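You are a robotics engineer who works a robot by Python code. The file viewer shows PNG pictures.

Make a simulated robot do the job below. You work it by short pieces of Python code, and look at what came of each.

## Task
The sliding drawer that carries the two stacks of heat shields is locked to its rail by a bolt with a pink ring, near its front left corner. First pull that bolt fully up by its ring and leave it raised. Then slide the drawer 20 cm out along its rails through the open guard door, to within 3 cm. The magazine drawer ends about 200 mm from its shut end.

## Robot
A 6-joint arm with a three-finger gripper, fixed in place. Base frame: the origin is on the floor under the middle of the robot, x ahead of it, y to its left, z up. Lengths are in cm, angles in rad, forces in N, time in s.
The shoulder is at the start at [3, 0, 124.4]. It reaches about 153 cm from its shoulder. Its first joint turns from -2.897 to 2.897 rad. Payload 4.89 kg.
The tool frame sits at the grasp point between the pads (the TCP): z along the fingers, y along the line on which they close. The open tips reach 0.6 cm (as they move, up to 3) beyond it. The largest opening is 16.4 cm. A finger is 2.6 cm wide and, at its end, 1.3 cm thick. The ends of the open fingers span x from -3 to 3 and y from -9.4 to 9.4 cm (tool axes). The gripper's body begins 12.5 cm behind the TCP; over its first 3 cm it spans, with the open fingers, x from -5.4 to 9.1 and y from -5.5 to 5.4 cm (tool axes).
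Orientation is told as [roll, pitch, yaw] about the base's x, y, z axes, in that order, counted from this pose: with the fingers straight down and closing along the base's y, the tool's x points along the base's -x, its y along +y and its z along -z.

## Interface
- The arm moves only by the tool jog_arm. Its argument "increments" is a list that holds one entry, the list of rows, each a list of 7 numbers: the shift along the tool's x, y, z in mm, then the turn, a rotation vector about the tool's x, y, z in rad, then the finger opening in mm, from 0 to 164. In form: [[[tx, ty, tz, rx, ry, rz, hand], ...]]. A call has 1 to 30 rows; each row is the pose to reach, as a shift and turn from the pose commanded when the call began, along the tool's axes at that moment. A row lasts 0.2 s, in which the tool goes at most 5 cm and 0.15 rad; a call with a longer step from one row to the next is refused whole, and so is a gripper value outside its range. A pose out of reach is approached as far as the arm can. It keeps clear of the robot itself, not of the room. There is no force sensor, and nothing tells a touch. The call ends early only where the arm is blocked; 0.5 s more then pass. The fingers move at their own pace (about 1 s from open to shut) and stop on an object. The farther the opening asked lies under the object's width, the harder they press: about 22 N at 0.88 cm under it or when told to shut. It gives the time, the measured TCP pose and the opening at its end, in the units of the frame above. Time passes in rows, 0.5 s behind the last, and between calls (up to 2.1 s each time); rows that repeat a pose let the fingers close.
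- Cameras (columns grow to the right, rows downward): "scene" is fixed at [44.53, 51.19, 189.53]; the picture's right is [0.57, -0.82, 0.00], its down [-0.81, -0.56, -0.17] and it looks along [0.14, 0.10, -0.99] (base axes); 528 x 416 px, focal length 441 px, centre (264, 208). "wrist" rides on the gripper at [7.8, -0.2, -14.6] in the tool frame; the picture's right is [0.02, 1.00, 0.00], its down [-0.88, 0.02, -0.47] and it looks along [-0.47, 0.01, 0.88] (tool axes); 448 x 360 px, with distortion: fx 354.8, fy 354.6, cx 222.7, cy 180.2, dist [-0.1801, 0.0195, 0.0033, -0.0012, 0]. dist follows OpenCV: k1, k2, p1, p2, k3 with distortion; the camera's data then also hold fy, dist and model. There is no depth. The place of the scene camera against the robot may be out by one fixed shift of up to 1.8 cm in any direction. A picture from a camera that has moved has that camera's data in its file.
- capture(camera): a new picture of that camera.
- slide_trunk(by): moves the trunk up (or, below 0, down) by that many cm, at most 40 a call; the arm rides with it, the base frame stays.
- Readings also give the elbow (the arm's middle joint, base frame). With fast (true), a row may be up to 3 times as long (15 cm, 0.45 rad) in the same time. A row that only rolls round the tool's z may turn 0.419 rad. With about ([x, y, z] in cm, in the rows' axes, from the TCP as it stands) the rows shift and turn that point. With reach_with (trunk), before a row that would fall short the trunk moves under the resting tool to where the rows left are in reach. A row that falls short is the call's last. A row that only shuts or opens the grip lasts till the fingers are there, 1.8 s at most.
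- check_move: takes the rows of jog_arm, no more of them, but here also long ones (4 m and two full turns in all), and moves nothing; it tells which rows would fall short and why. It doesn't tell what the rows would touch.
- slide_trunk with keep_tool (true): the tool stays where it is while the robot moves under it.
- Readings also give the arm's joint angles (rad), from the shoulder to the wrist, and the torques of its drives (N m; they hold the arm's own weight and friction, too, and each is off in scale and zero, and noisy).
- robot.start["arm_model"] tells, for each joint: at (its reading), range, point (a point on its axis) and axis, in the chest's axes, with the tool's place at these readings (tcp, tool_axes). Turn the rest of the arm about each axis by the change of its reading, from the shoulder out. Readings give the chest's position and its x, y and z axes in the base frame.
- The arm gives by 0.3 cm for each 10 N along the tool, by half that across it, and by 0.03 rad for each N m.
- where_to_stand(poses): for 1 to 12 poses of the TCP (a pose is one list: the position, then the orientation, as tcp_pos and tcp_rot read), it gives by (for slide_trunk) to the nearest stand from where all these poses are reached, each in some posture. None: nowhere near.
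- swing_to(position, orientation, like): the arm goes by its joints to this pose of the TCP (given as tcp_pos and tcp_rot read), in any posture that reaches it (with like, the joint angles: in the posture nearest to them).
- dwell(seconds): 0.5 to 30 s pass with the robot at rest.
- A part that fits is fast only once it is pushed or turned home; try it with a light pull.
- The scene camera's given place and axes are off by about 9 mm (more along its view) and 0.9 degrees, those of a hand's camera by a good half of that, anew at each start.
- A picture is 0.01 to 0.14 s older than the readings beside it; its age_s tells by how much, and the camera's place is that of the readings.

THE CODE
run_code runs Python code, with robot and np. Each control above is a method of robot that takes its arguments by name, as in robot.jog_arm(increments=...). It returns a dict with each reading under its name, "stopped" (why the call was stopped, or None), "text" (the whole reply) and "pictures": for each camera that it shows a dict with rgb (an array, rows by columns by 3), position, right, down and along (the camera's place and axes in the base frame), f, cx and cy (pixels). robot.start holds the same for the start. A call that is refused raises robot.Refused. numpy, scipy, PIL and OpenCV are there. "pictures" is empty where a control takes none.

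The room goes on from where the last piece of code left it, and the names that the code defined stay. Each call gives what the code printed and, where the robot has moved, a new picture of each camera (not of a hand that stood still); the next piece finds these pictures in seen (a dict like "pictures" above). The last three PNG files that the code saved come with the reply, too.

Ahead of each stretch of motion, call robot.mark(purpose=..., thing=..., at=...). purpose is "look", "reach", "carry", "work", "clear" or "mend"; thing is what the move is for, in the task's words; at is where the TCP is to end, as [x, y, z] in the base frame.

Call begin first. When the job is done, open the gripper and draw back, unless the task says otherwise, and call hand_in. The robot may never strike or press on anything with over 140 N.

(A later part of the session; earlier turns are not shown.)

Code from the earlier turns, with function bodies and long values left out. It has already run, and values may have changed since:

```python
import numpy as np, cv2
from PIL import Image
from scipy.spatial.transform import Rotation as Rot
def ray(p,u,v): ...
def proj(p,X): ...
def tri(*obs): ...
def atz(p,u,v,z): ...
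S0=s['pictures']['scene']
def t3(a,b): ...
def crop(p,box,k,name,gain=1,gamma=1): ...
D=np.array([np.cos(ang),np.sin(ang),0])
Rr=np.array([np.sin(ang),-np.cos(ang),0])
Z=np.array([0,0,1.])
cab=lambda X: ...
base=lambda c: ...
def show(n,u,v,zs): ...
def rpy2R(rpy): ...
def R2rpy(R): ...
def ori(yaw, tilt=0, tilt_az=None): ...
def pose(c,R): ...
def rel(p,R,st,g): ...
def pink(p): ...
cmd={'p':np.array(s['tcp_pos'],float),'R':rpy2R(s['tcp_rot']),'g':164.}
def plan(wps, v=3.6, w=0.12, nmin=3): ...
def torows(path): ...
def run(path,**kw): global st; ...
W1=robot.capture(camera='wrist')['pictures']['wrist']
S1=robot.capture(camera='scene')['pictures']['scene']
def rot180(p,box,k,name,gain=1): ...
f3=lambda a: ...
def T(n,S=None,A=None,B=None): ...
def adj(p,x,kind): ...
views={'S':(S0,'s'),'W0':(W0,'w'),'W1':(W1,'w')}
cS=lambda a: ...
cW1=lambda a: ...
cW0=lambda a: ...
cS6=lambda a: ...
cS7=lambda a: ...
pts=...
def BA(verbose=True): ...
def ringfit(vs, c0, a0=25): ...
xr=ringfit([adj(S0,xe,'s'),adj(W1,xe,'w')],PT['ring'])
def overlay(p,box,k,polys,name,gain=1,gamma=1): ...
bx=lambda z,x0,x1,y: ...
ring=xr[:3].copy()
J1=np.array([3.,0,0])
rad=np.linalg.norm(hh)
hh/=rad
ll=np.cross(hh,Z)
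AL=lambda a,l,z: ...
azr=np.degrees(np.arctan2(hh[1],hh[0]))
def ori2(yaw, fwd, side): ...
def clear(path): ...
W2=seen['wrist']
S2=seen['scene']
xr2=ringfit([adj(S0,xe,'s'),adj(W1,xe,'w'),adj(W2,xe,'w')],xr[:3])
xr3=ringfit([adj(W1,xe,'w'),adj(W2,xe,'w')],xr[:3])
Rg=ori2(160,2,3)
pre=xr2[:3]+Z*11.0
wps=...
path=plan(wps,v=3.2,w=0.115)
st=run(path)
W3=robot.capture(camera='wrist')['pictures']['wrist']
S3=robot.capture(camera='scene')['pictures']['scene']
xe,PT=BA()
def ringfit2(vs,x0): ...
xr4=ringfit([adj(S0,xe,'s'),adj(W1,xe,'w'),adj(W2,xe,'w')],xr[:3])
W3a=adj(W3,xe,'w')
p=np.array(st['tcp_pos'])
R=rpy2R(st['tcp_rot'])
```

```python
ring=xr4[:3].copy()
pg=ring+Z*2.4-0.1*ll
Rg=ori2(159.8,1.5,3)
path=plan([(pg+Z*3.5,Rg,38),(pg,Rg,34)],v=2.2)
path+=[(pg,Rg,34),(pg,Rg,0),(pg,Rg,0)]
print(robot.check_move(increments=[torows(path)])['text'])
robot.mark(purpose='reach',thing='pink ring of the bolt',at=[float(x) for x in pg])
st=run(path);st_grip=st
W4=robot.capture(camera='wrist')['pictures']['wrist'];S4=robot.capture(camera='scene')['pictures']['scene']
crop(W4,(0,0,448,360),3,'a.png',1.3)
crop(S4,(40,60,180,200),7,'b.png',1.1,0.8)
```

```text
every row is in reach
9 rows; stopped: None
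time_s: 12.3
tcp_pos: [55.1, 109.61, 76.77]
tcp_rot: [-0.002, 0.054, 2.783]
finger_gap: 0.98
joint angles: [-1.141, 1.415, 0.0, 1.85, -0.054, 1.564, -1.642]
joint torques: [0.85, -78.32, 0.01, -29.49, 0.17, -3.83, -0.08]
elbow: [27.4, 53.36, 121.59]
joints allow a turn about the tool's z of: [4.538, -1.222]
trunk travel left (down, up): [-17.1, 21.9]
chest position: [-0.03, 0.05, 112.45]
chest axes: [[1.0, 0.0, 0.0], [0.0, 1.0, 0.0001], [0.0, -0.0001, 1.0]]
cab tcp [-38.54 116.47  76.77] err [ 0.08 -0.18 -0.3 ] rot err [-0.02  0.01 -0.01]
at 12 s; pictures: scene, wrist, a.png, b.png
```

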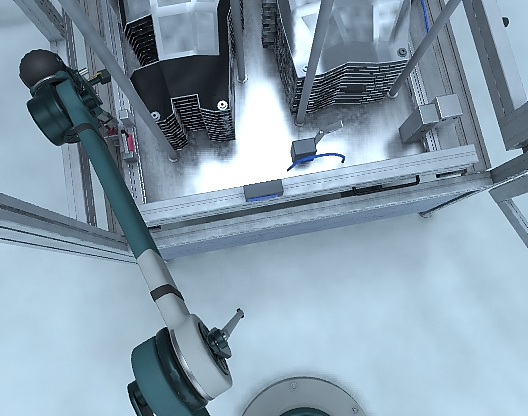

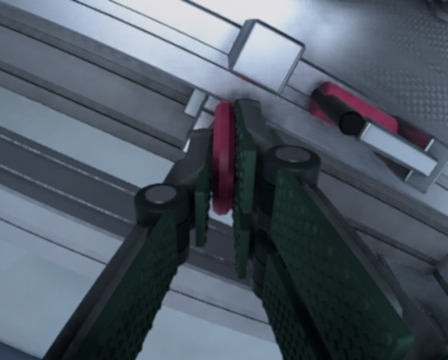

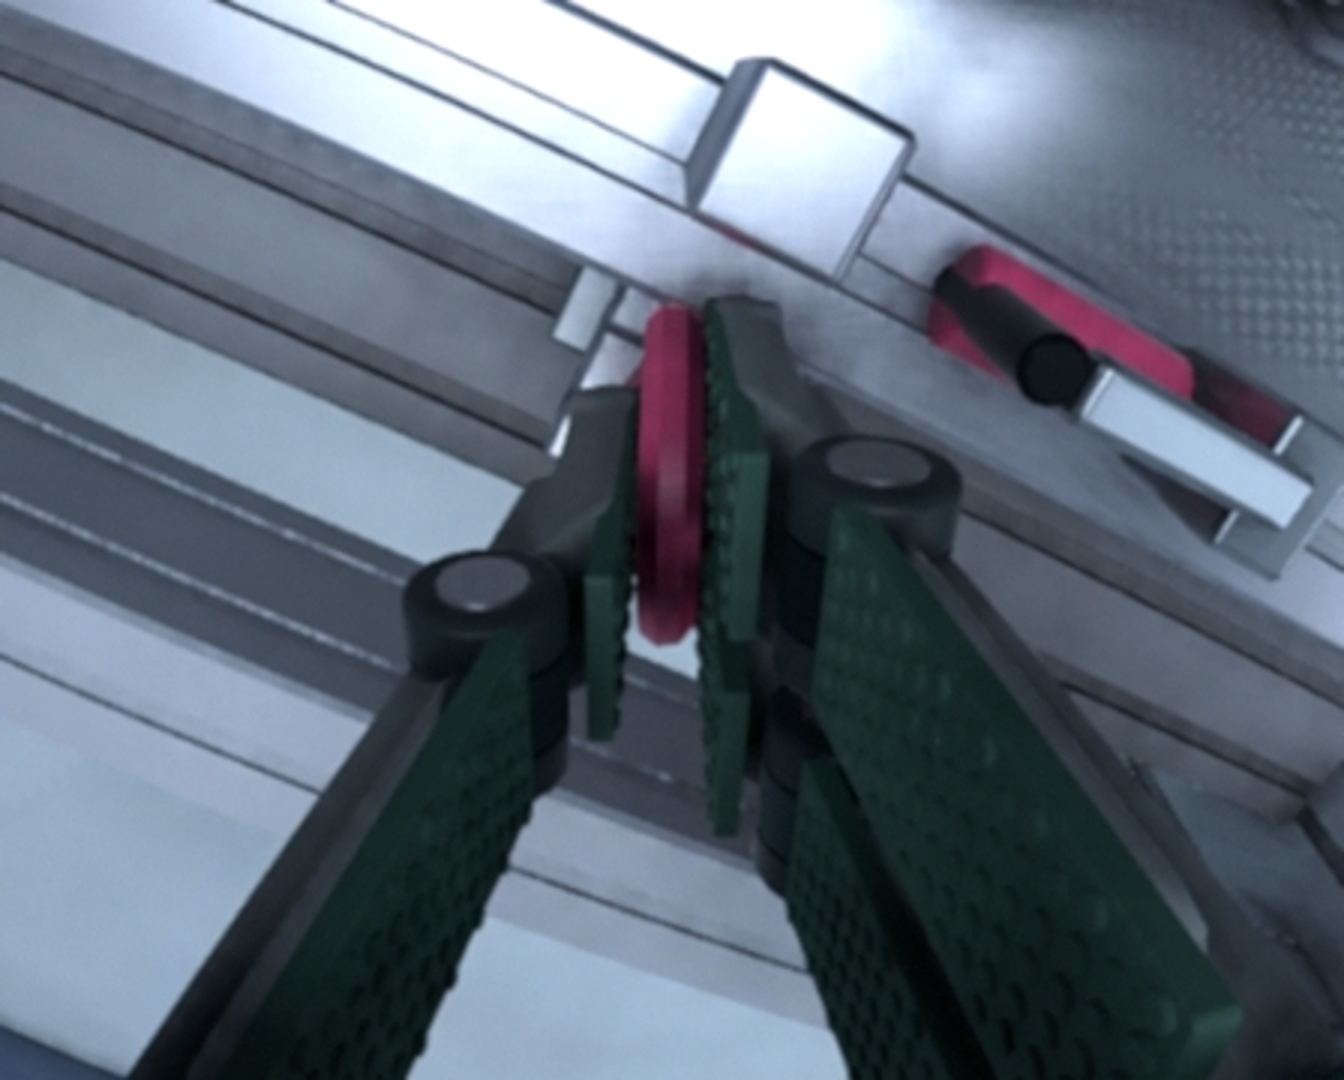

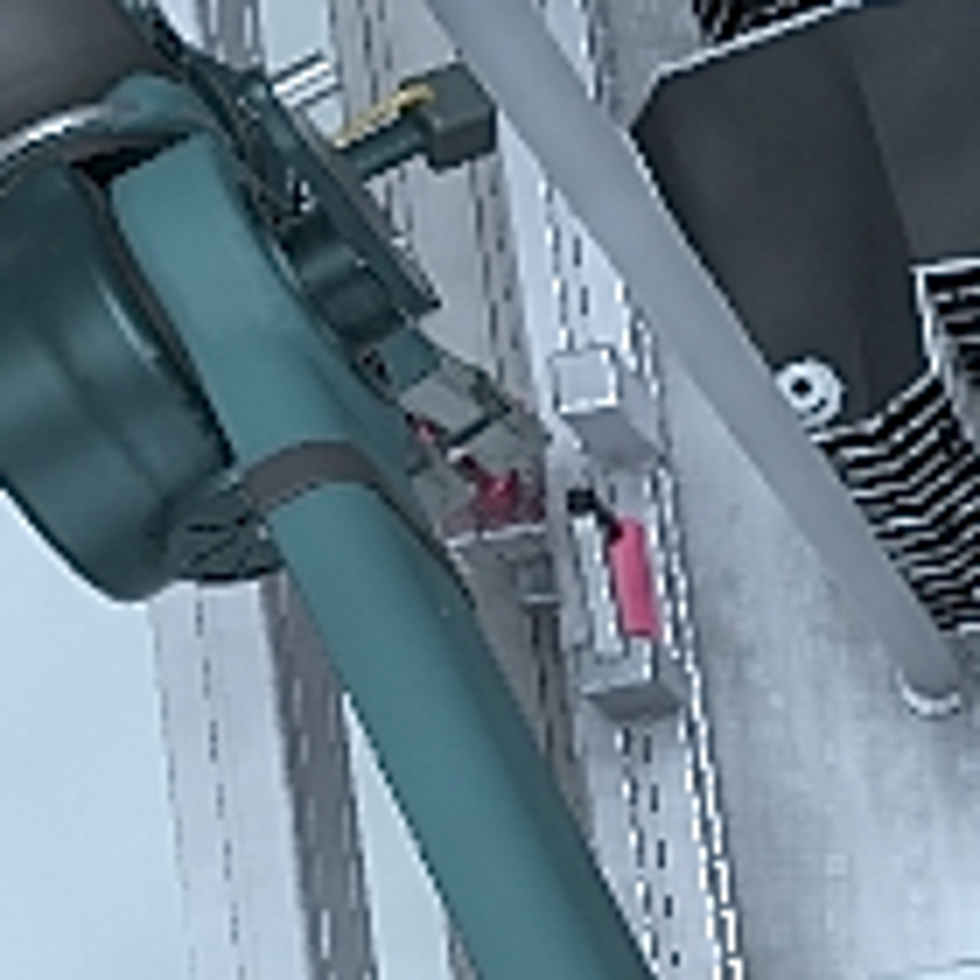

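```python
pg2=pg-0.2*hh+0.05*ll
Rg2=ori2(159.6,0.5,3)
robot.mark(purpose='work',thing='pink ring of the bolt',at=[float(x) for x in pg2+Z*3.5])
path=plan([(pg2+Z*2.6,Rg2,0)],v=0.8)
st=run(path)
W5=robot.capture(camera='wrist')['pictures']['wrist'];S5=robot.capture(camera='scene')['pictures']['scene']
def ringspan(p):
    m=pink(p)[90:240,208:238]>25
    r=np.where(m.sum(1)>=3)[0];return r.min()+90,r.max()+90
print(ringspan(W4),ringspan(W5))
crop(W5,(120,20,340,260),5,'a.png',1.3)
crop(S5,(40,60,180,200),7,'b.png',1.1,0.8)
```

```text
5 rows; stopped: None
time_s: 13.6
tcp_pos: [55.0, 109.58, 79.57]
tcp_rot: [0.008, 0.056, 2.782]
finger_gap: 0.94
joint angles: [-1.14, 1.398, 0.0, 1.819, -0.054, 1.574, -1.641]
joint torques: [3.66, -80.72, -0.37, -27.03, -0.43, 0.38, 0.08]
elbow: [27.52, 52.86, 122.62]
joints allow a turn about the tool's z of: [4.538, -1.222]
trunk travel left (down, up): [-17.1, 21.9]
chest position: [-0.03, 0.08, 112.45]
chest axes: [[1.0, 0.0001, 0.0], [-0.0001, 1.0, -0.0002], [0.0, 0.0002, 1.0]]
cab tcp [-38.59 116.38  79.57] err [-0.08 -0.1  -0.1 ] rot err [-0.01  0.   -0.  ]
(np.int64(102), np.int64(212)) (np.int64(101), np.int64(213))
at 14 s; pictures: scene, wrist, a.png, b.png
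```

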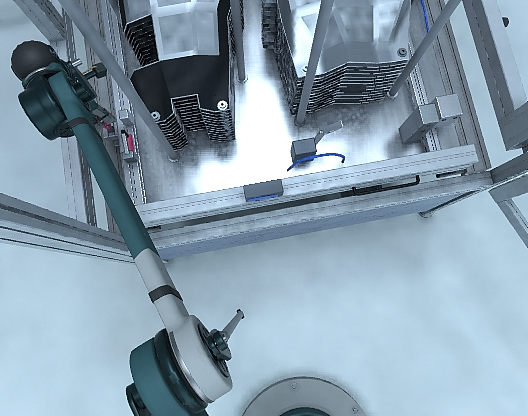

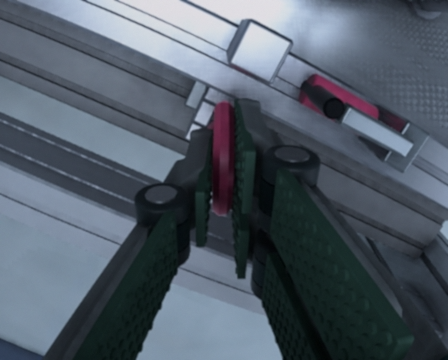

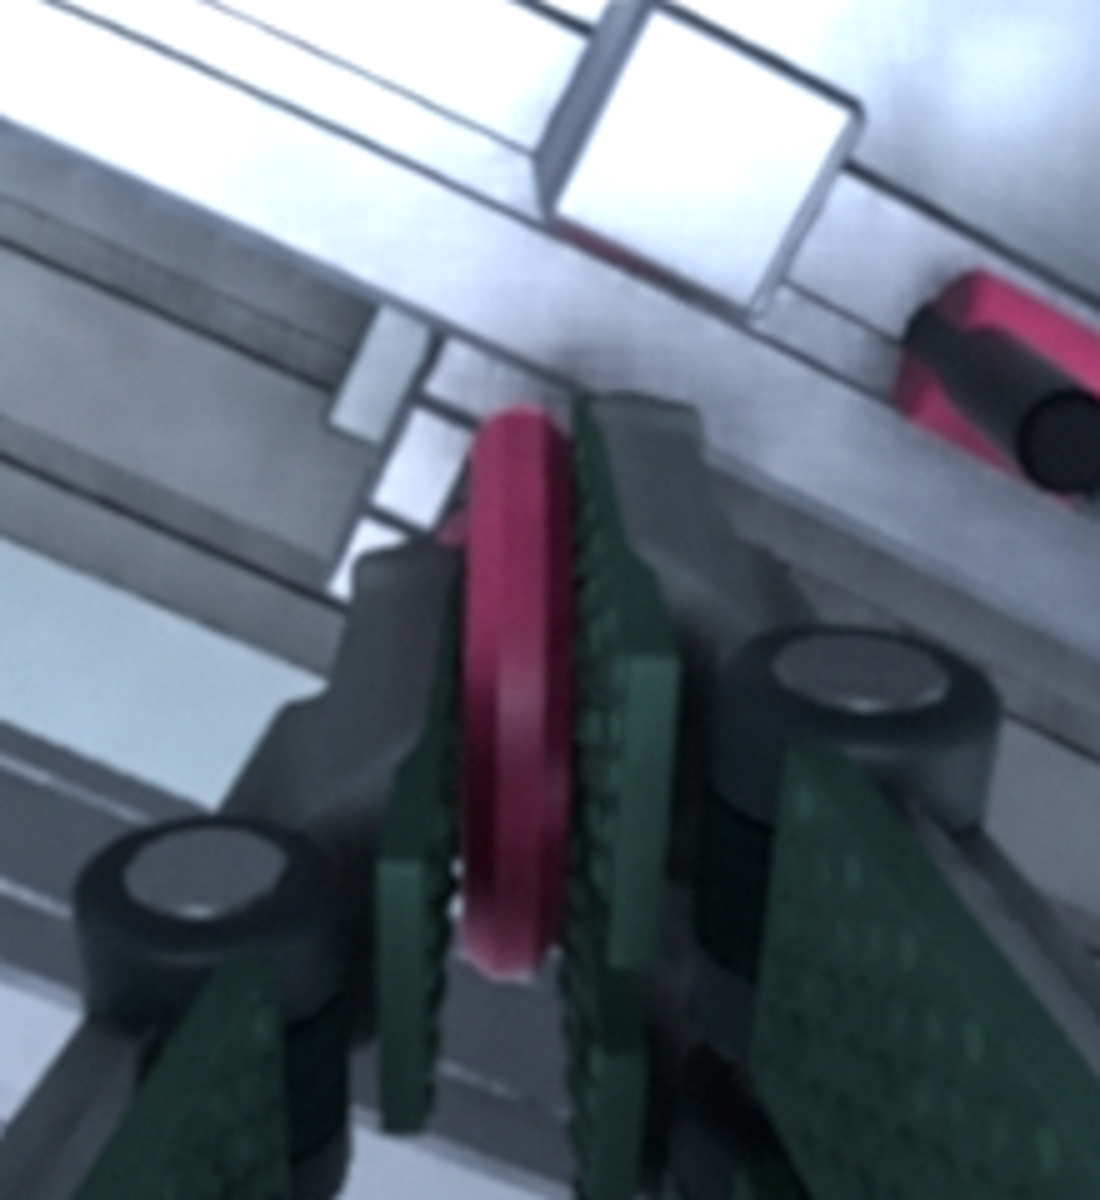

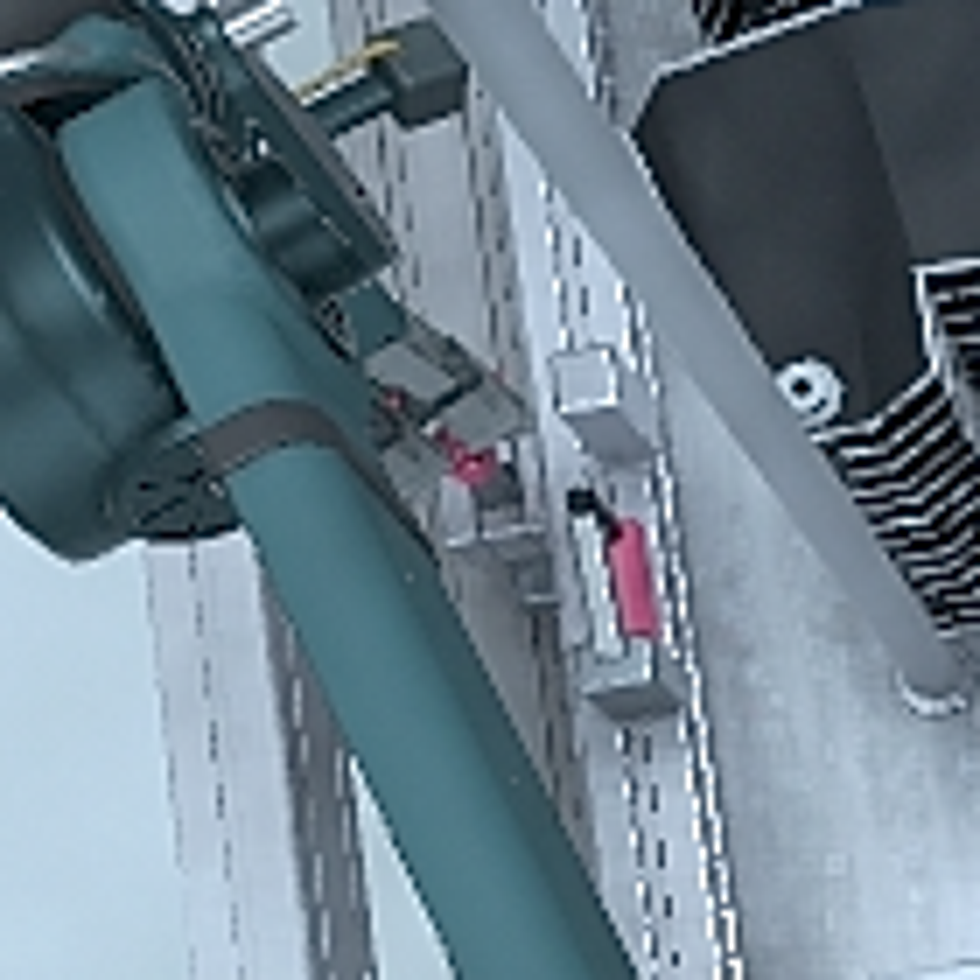

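```python
robot.mark(purpose='work',thing='pink ring of the bolt',at=[float(x) for x in pg2+Z*4.5])
lift=2.6
for i in range(4):
    lift+=1.0
    st=run(plan([(pg2+Z*lift,Rg2,0)],v=0.6,nmin=2)[-2:])
    Wk=robot.capture(camera='wrist')['pictures']['wrist']
    lag=cmd['p'][2]-st['tcp_pos'][2];sp=ringspan(Wk)
    print('>>> lift',lift,'lag',lag,sp)
    if lag>0.33 or st['stopped'] or sp[1]<209: break
W6=Wk;S6=robot.capture(camera='scene')['pictures']['scene']
crop(W6,(120,20,340,260),5,'a.png',1.3)
crop(S6,(40,60,180,200),7,'b.png',1.1,0.8)
```

```text
2 rows; stopped: None
time_s: 14.3
tcp_pos: [54.97, 109.52, 80.11]
tcp_rot: [0.003, 0.054, 2.782]
finger_gap: 0.94
joint angles: [-1.14, 1.386, 0.0, 1.819, -0.052, 1.573, -1.641]
joint torques: [7.3, -86.76, -0.63, -33.7, -1.51, 0.42, 0.06]
elbow: [27.16, 52.97, 123.35]
joints allow a turn about the tool's z of: [4.538, -1.222]
trunk travel left (down, up): [-17.1, 21.9]
chest position: [0.03, 0.06, 112.38]
chest axes: [[1.0, 0.0, -0.0003], [0.0, 1.0, -0.0009], [0.0003, 0.0009, 1.0]]
cab tcp [-38.57 116.31  80.11] err [-0.06 -0.16 -0.56] rot err [-0.01  0.   -0.  ]
>>> lift 3.6 lag 0.5576348470925581 (np.int64(101), np.int64(212))
at 14 s; pictures: scene, wrist, a.png, b.png
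```

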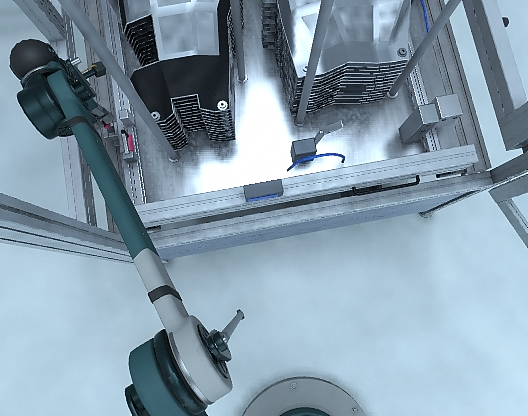

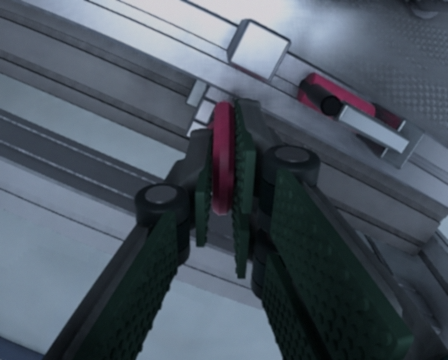

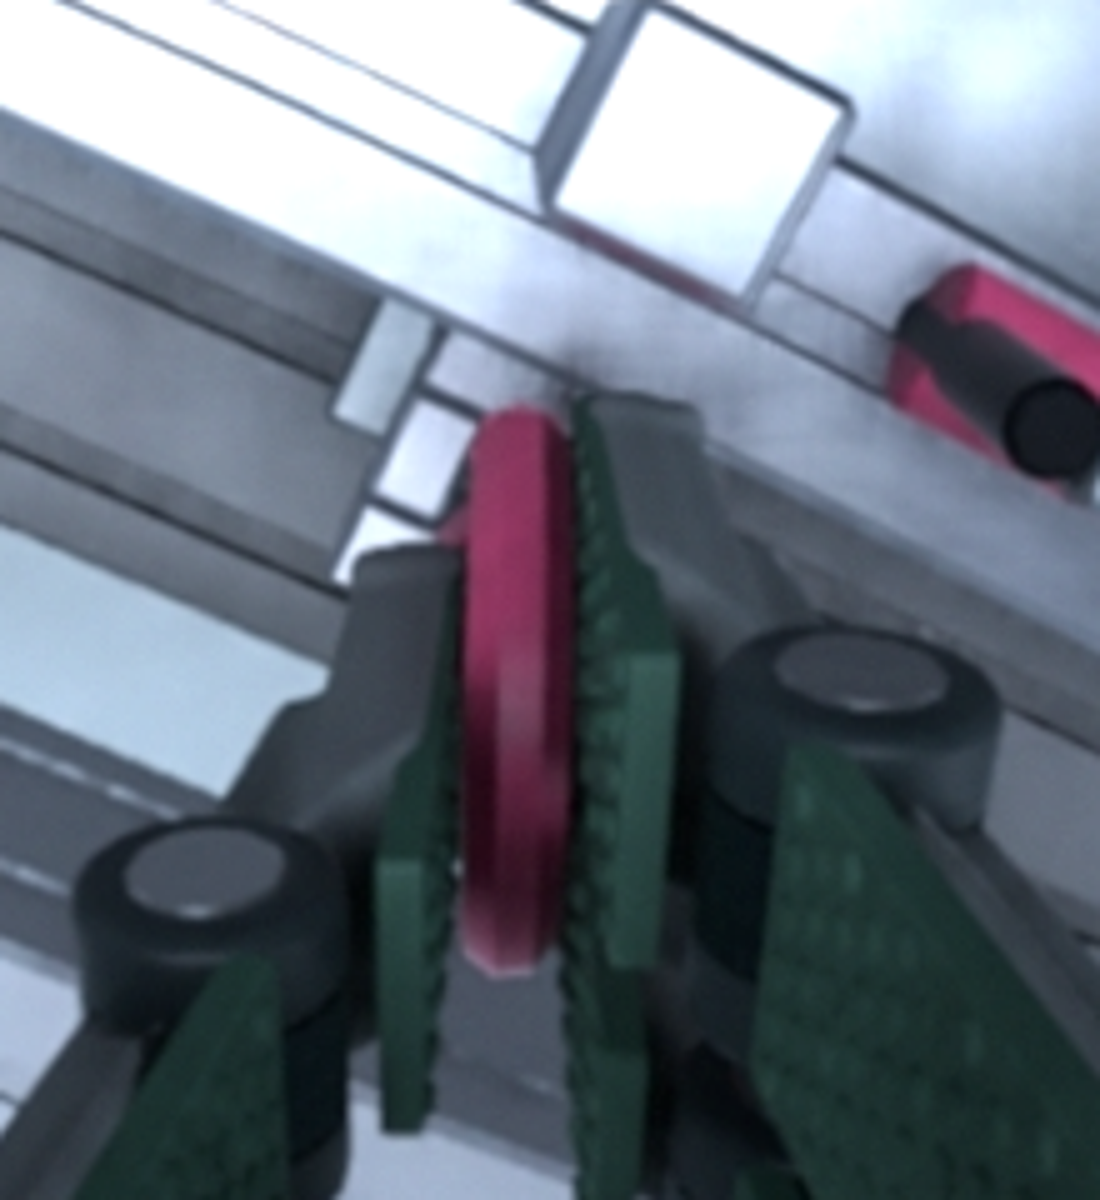

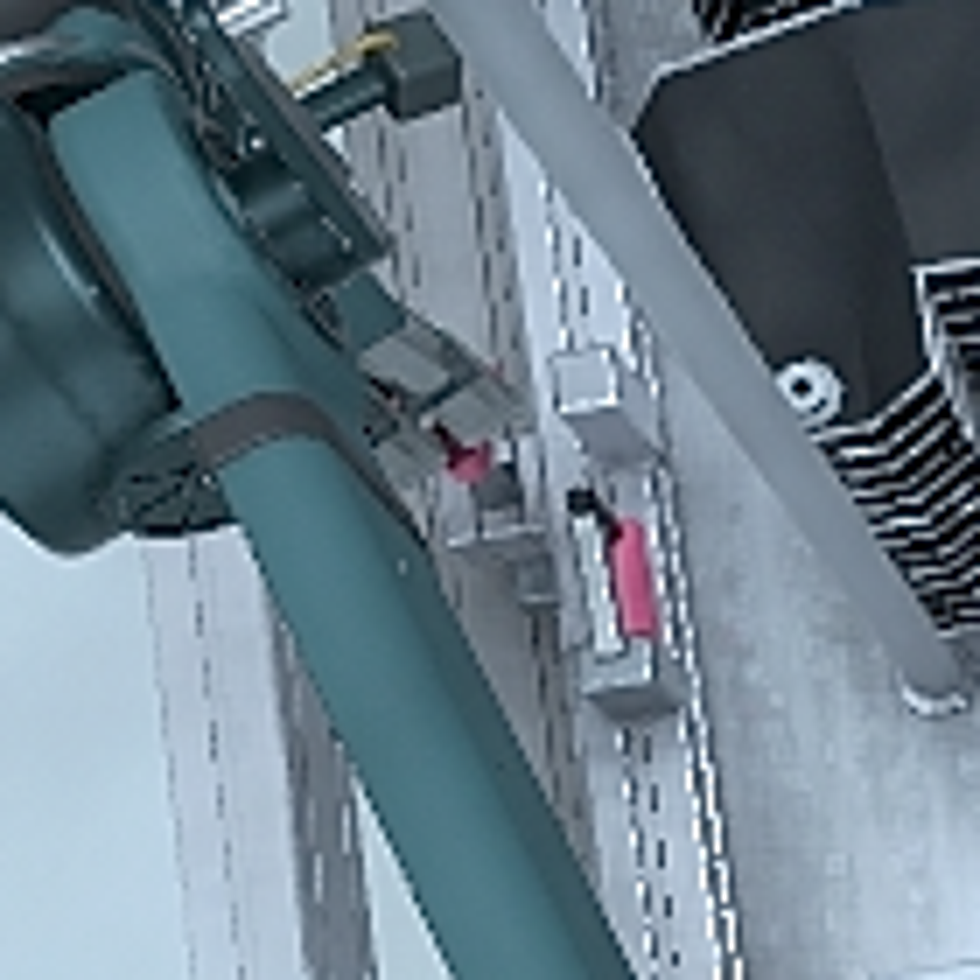

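```python
lift=4.05
robot.mark(purpose='work',thing='pink ring of the bolt',at=[float(x) for x in pg2+Z*3.1])
st=run([(pg2+Z*lift,Rg2,0)])
W7=robot.capture(camera='wrist')['pictures']['wrist'];S7=robot.capture(camera='scene')['pictures']['scene']
print('lag',cmd['p'][2]-st['tcp_pos'][2],ringspan(W7))
a=np.hstack([W5['rgb'][10:230,170:340],W6['rgb'][10:230,170:340],W7['rgb'][10:230,170:340]])
Image.fromarray(a).resize((a.shape[1]*3,a.shape[0]*3),Image.BICUBIC).save('a.png')
```

```text
1 rows; stopped: None
time_s: 15.0
tcp_pos: [55.12, 109.59, 80.3]
tcp_rot: [0.002, 0.047, 2.779]
finger_gap: 1.0
joint angles: [-1.14, 1.379, 0.0, 1.822, -0.049, 1.567, -1.641]
joint torques: [2.24, -89.32, -0.26, -35.26, -0.32, 0.54, 0.23]
elbow: [27.5, 52.73, 123.7]
joints allow a turn about the tool's z of: [4.538, -1.222]
trunk travel left (down, up): [-17.1, 21.9]
chest position: [0.04, 0.06, 112.39]
chest axes: [[1.0, 0.0, -0.0004], [0.0, 1.0, -0.0009], [0.0004, 0.0009, 1.0]]
cab tcp [-38.52 116.47  80.3 ] err [-0.   -0.01 -0.82] rot err [-0.    0.01 -0.01]
lag 0.8176348470925632 (np.int64(100), np.int64(210))
at 15 s; pictures: scene, wrist, a.png
```

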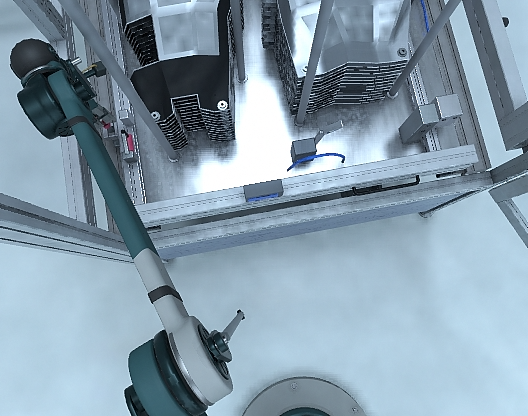

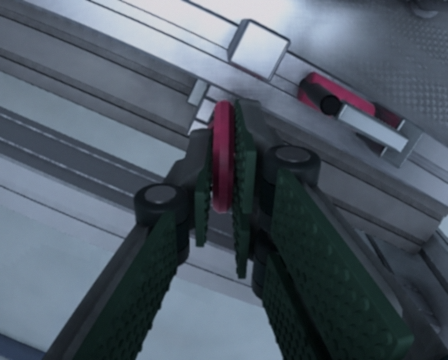

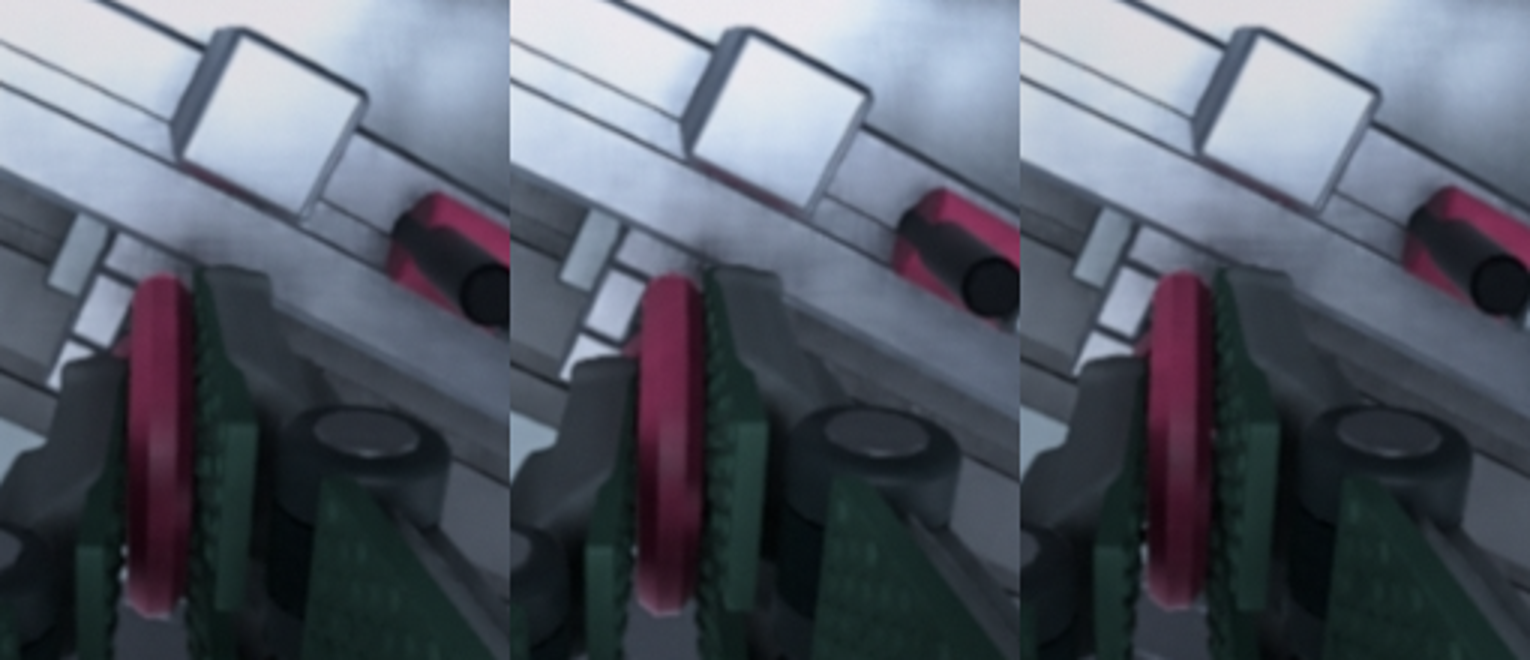

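```python
Ss=[S0,S1,S2,S3,S4,S5,S6,S7]
Savg=dict(S0);Savg['rgb']=np.mean([x['rgb'].astype(float) for x in Ss],axis=0).astype(np.uint8)
crop(Savg,(330,135,500,225),9,'a.png',1.0,0.8)
Sa=adj(Savg,xe,'s')
def showa(n,u,v,zs): print(n,[cab(atz(Sa,u,v,z)).round(1).tolist() for z in zs])
c5=lambda a:(220+a[0]/5-.5,90+a[1]/5-.5)
showa('LF',*cS6((765,452)),[74.2]);showa('LB',*cS6((751,340)),[74.2])
showa('RF',*c5((1292,357)),[74.2]);showa('RB',*c5((1268,270)),[74.2])
for n,a in dict(Rpost=(988,428),Rbend=(990,460),Lpost=(668,487),Lbend=(676,517),mid=(860,492)).items(): showa(n,*c5(a),[62,66,70,73])
for n,a in dict(b1=(118,478),b2=(310,447),b3=(133,558),b4=(316,500)).items(): showa(n,*c5(a),[74.2,77])
```

```text
LF [[-36.4, 88.0, 74.2]]
LB [[-36.4, 93.1, 74.2]]
RF [[59.1, 88.1, 74.2]]
RB [[59.1, 93.1, 74.2]]
Rpost [[46.9, 89.4, 62.0], [45.3, 88.7, 66.0], [43.6, 88.0, 70.0], [42.4, 87.5, 73.0]]
Rbend [[46.5, 87.5, 62.0], [44.9, 86.8, 66.0], [43.3, 86.2, 70.0], [42.1, 85.7, 73.0]]
Lpost [[27.3, 89.4, 62.0], [26.3, 88.6, 66.0], [25.4, 87.9, 70.0], [24.6, 87.4, 73.0]]
Lbend [[27.4, 87.5, 62.0], [26.4, 86.9, 66.0], [25.4, 86.2, 70.0], [24.7, 85.7, 73.0]]
mid [[38.5, 87.0, 62.0], [37.1, 86.4, 66.0], [35.8, 85.7, 70.0], [34.8, 85.3, 73.0]]
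b1 [[-4.5, 93.0, 74.2], [-4.5, 92.4, 77.0]]
b2 [[5.9, 92.8, 74.2], [5.6, 92.2, 77.0]]
b3 [[-4.5, 88.6, 74.2], [-4.5, 88.1, 77.0]]
b4 [[5.6, 89.9, 74.2], [5.4, 89.4, 77.0]]
at 15 s; pictures: a.png
```

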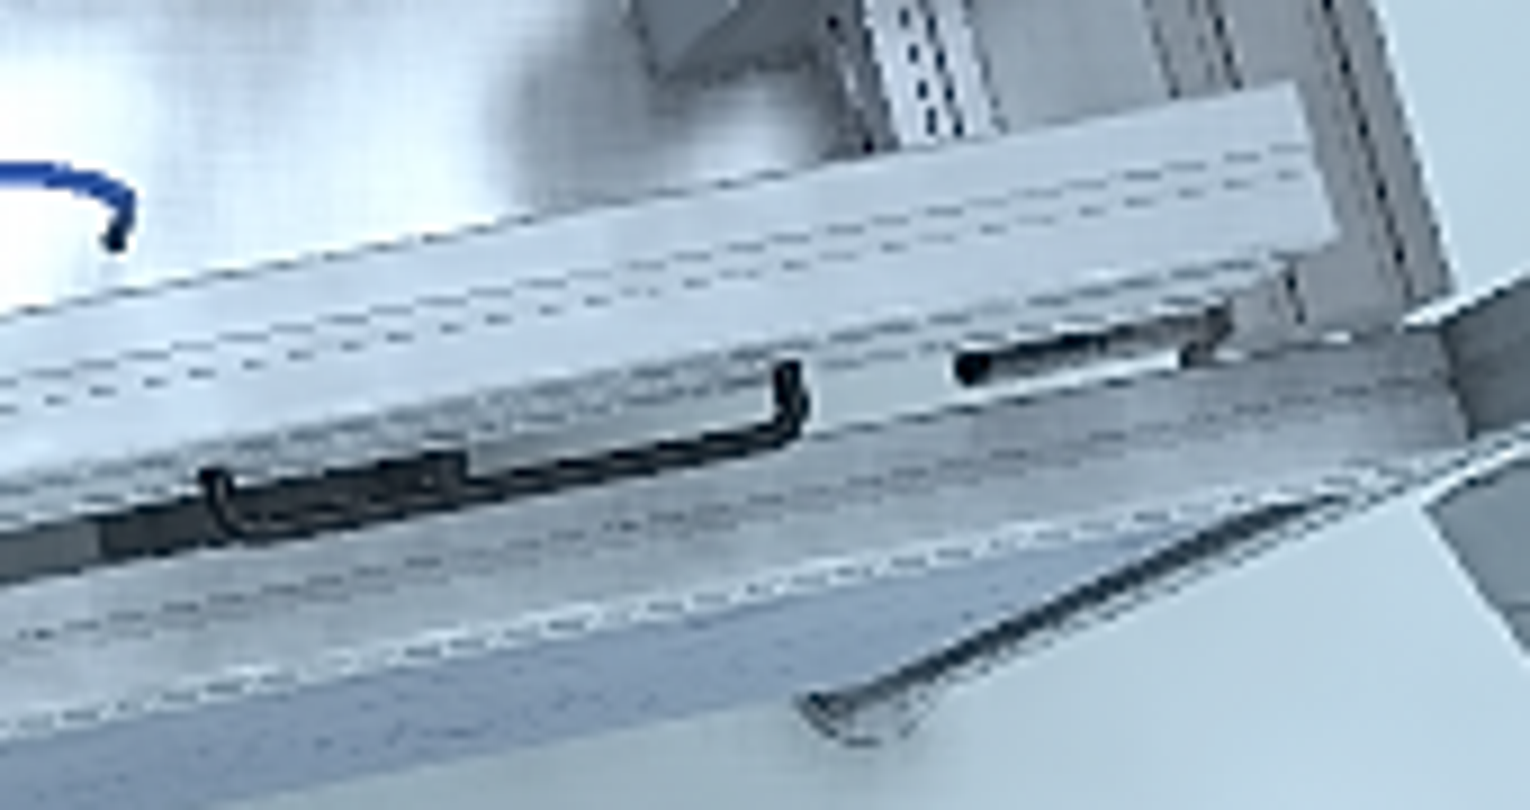

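```python
pr=pg2+Z*3.4
Rb=ori(135)
preb=base((-11.5,90.5,81.5))
rel_path=[(pr,Rg2,0),(pr,Rg2,32),(pr,Rg2,32)]
save=dict(cmd);cmd.update(p=pr,R=Rg2,g=32.)
wps=[(pr+Z*4.5,Rg2,34),(AL(119.5,-0.5,88),ori2(157,2,3),36),(AL(113,-1.9,89),ori2(150,3,2.5),40),(AL(106,-2.8,89),ori2(139,3,1),45)]
out1=plan(wps+[(AL(99.5,-1.4,88.5),ori2(134,2,0),50),(base((-24,90.7,86.5)),ori2(134,0,0),70),(base((-14,90.5,84)),Rb,85),(preb,Rb,85)],v=3.3,w=0.11)
cmd.update(save)
clear(out1)
print(len(out1))
print(robot.check_move(increments=[torows(rel_path+out1)])['text'])
g=base((-11.5,90.5,72.8))
print(robot.check_move(increments=[torows([(preb,Rb,85),(g,Rb,85),(g-10*D,Rb,0),(g-21*D,Rb,0),(g-21*D+12*Z,Rb,80)])])['text'])
```

```text
[-38.51 116.47  81.67] rod 3.3 post 11.7 panel 2.4
[-38.51 116.47  84.23] rod 3.3 post 11.7 panel 2.4
[-38.53 115.37  87.32] rod 3.8 post 10.2 panel 2.6
[-38.38 112.82  88.48] rod 4.3 post 7.5 panel 3.0
[-37.91 109.45  88.94] rod 4.8 post 4.8 panel 3.8
[-37.39 106.19  89.  ] rod 3.7 post 4.1 panel 4.8
[-36.82 102.96  89.  ] rod 3.6 post 3.7 panel 6.0
[-35.68 100.04  88.98] rod 3.6 post 4.0 panel 7.7
[-34.09  97.18  88.75] rod 5.5 post 4.1 panel 9.5
[-32.03  94.79  88.4 ] rod 5.7 post 4.9 panel 11.6
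[-29.37  92.99  87.84] rod 6.5 post 7.4 panel 14.2
[-26.42  91.6   87.12] rod 7.2 post 10.3 panel 17.1
[-23.57  90.57  86.39] rod 7.9 post 13.1 panel 19.9
[-20.44  90.21  85.76] rod 8.0 post 16.3 panel 23.1
[-17.11  90.34  85.07] rod 8.1 post 19.7 panel 26.5
[-14.13  90.5   84.06] rod 9.1 post 22.7 panel 29.5
[-12.24  90.5   82.44] rod 10.0 post 24.6 panel 31.4
[-11.5  90.5  81.5] rod 10.4 post 25.3 panel 32.1
18
every row is in reach
every row is in reach
at 15 s; pictures: scene, wrist
```

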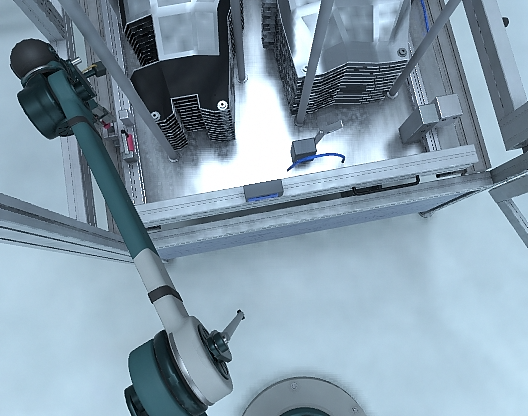

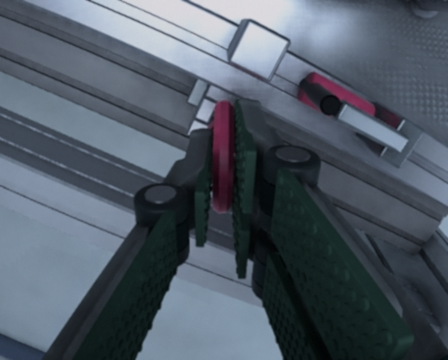

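```python
up=pr+Z*7.0
save=dict(cmd);cmd.update(p=pr,R=Rg2,g=32.)
rise=plan([(up,ori2(159.6,1.5,3),36)],v=2.6)
cmd.update(save)
robot.mark(purpose='clear',thing='pink ring of the bolt',at=[float(x) for x in up])
st=run([(pr,Rg2,0),(pr,Rg2,32)]+rise)
W8=robot.capture(camera='wrist')['pictures']['wrist'];S8=robot.capture(camera='scene')['pictures']['scene']
x8=xr4.copy();x8[2]+=3.2
overlay(adj(W8,xe,'w'),(160,40,300,190),7,[(ringfit2(None,x8),(0,255,0))],'a.png',1.1)
crop(S8,(40,60,180,200),7,'b.png',1.1,0.8)
```

```text
7 rows; stopped: None
time_s: 17.2
tcp_pos: [55.17, 109.57, 87.5]
tcp_rot: [-0.019, 0.056, 2.787]
finger_gap: 3.56
joint angles: [-1.14, 1.297, 0.0, 1.78, -0.054, 1.548, -1.648]
joint torques: [1.42, -77.65, -0.06, -27.76, -0.15, -0.77, 0.26]
elbow: [26.7, 51.9, 128.62]
joints allow a turn about the tool's z of: [4.538, -1.222]
trunk travel left (down, up): [-17.1, 21.9]
chest position: [0.04, 0.02, 112.49]
chest axes: [[1.0, 0.0, 0.0], [0.0, 1.0, 0.0], [0.0, 0.0, 1.0]]
cab tcp [-38.47 116.49  87.5 ] err [0.05 0.01 0.03] rot err [-0. -0.  0.]
at 17 s; pictures: scene, wrist, a.png, b.png
```

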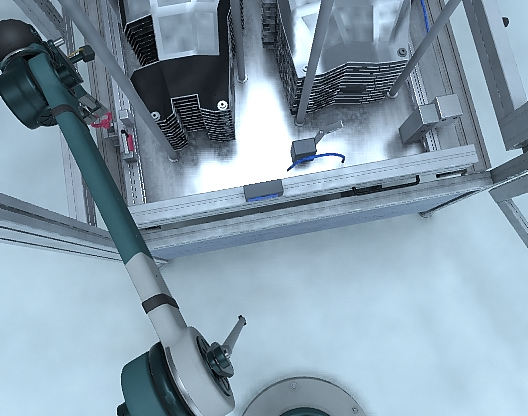

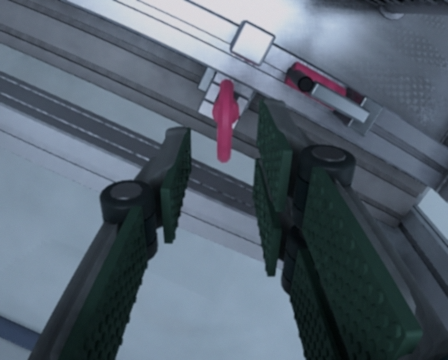

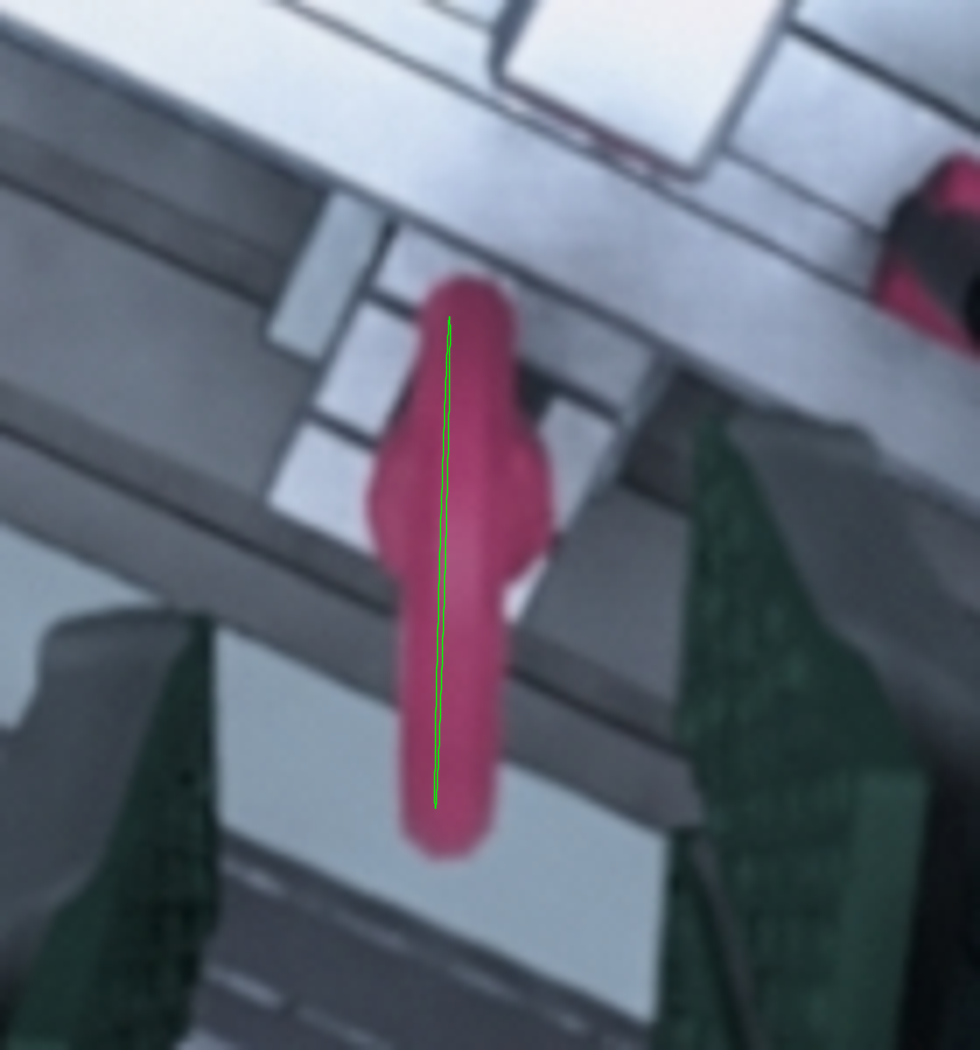

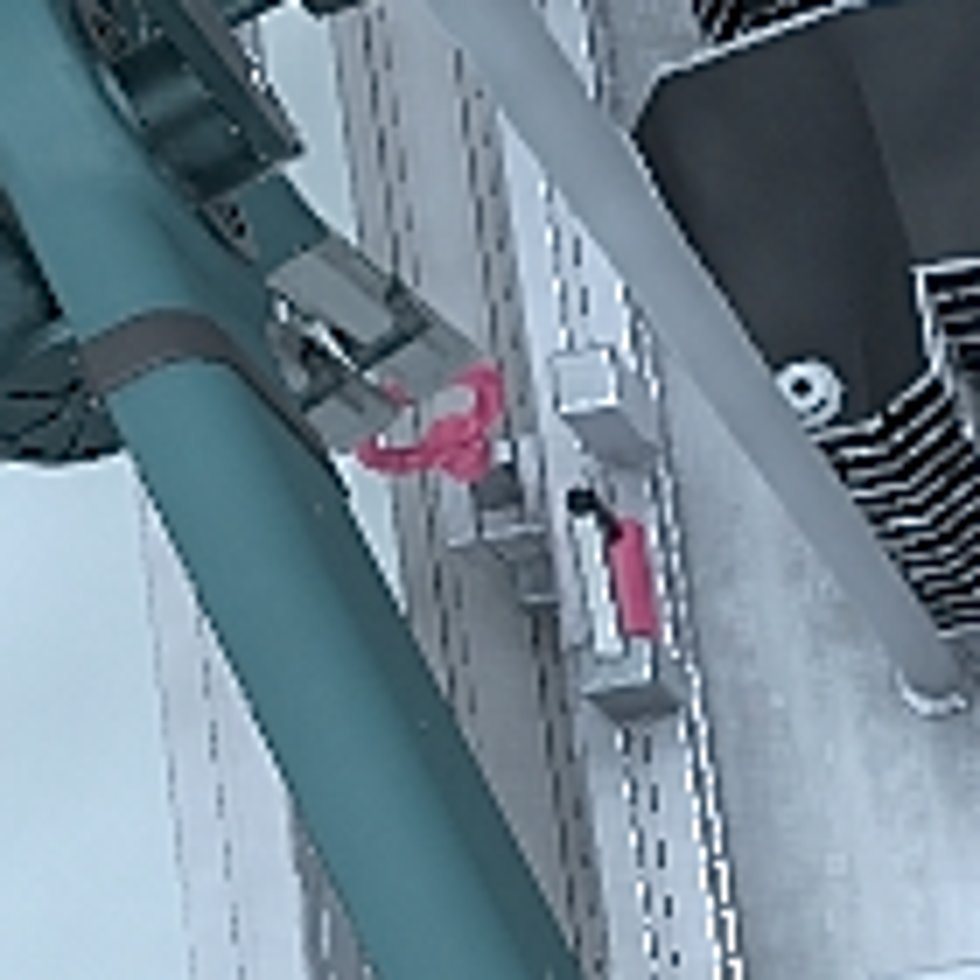

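```python
wps=[(AL(113,-1.9,88),ori2(150,3,2.5),40),(AL(106,-2.7,88),ori2(139,3,1),45),(AL(99.5,-1.4,87.5),ori2(135,2,0),50),(base((-24,90.7,86)),Rb,70),(base((-14.5,90.5,83.5)),Rb,85),(preb,Rb,85)]
path=plan(wps,v=3.3,w=0.11);clear(path)
robot.mark(purpose='reach',thing='front beam of the sliding drawer',at=[float(x) for x in preb])
st=run(path)
W9=robot.capture(camera='wrist')['pictures']['wrist'];S9=robot.capture(camera='scene')['pictures']['scene']
L=lambda d,z:[base((r,d,z)) for r in np.linspace(-36.4,-5,20)]
overlay(adj(W9,xe,'w'),(0,0,448,360),3,[(L(88.05,74.2),(0,255,0)),(L(92.9,74.2),(0,255,0))],'a.png',1.1)
overlay(adj(S9,xe,'s'),(70,80,170,180),9,[(ringfit2(None,x8),(0,255,0))],'b.png',1.0)
```

```text
[-38.47 115.35  87.57] rod 3.7 post 10.1 panel 2.6
[-38.29 112.8   87.79] rod 4.2 post 7.6 panel 3.1
[-37.92 109.63  87.97] rod 4.8 post 5.0 panel 3.8
[-37.42 106.48  88.  ] rod 3.7 post 4.1 panel 4.7
[-36.82 103.29  88.  ] rod 3.7 post 3.8 panel 5.9
[-35.73 100.35  87.99] rod 3.4 post 4.0 panel 7.6
[-34.24  97.46  87.77] rod 5.2 post 4.1 panel 9.3
[-32.28  95.01  87.45] rod 5.6 post 4.8 panel 11.5
[-29.67  93.16  87.05] rod 6.3 post 7.2 panel 14.0
[-26.72  91.72  86.55] rod 7.1 post 10.1 panel 16.9
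[-23.85  90.65  85.97] rod 7.9 post 12.9 panel 19.7
[-20.85  90.23  85.33] rod 8.0 post 15.9 panel 22.7
[-17.62  90.35  84.55] rod 8.0 post 19.2 panel 26.0
[-14.56  90.5   83.53] rod 8.9 post 22.2 panel 29.0
[-12.4   90.5   82.21] rod 9.9 post 24.4 panel 31.2
[-11.5  90.5  81.5] rod 10.4 post 25.3 panel 32.1
16 rows; stopped: None
time_s: 20.9
tcp_pos: [56.02, 72.0, 81.38]
tcp_rot: [0.003, -0.003, 2.355]
finger_gap: 8.54
joint angles: [-0.937, 0.829, 0.0, 2.428, 0.003, 1.574, -1.415]
joint torques: [1.51, -57.92, -0.43, -19.03, 0.06, -0.45, 0.23]
elbow: [28.83, 34.93, 152.54]
joints allow a turn about the tool's z of: [4.363, -1.571]
trunk travel left (down, up): [-17.1, 21.9]
chest position: [0.04, 0.02, 112.5]
chest axes: [[1.0, -0.0001, 0.0], [0.0001, 1.0, 0.0], [0.0, 0.0, 1.0]]
cab tcp [-11.3   90.52  81.38] err [ 0.2   0.02 -0.12] rot err [ 0.  0. -0.]
at 21 s; pictures: scene, wrist, a.png, b.png
```

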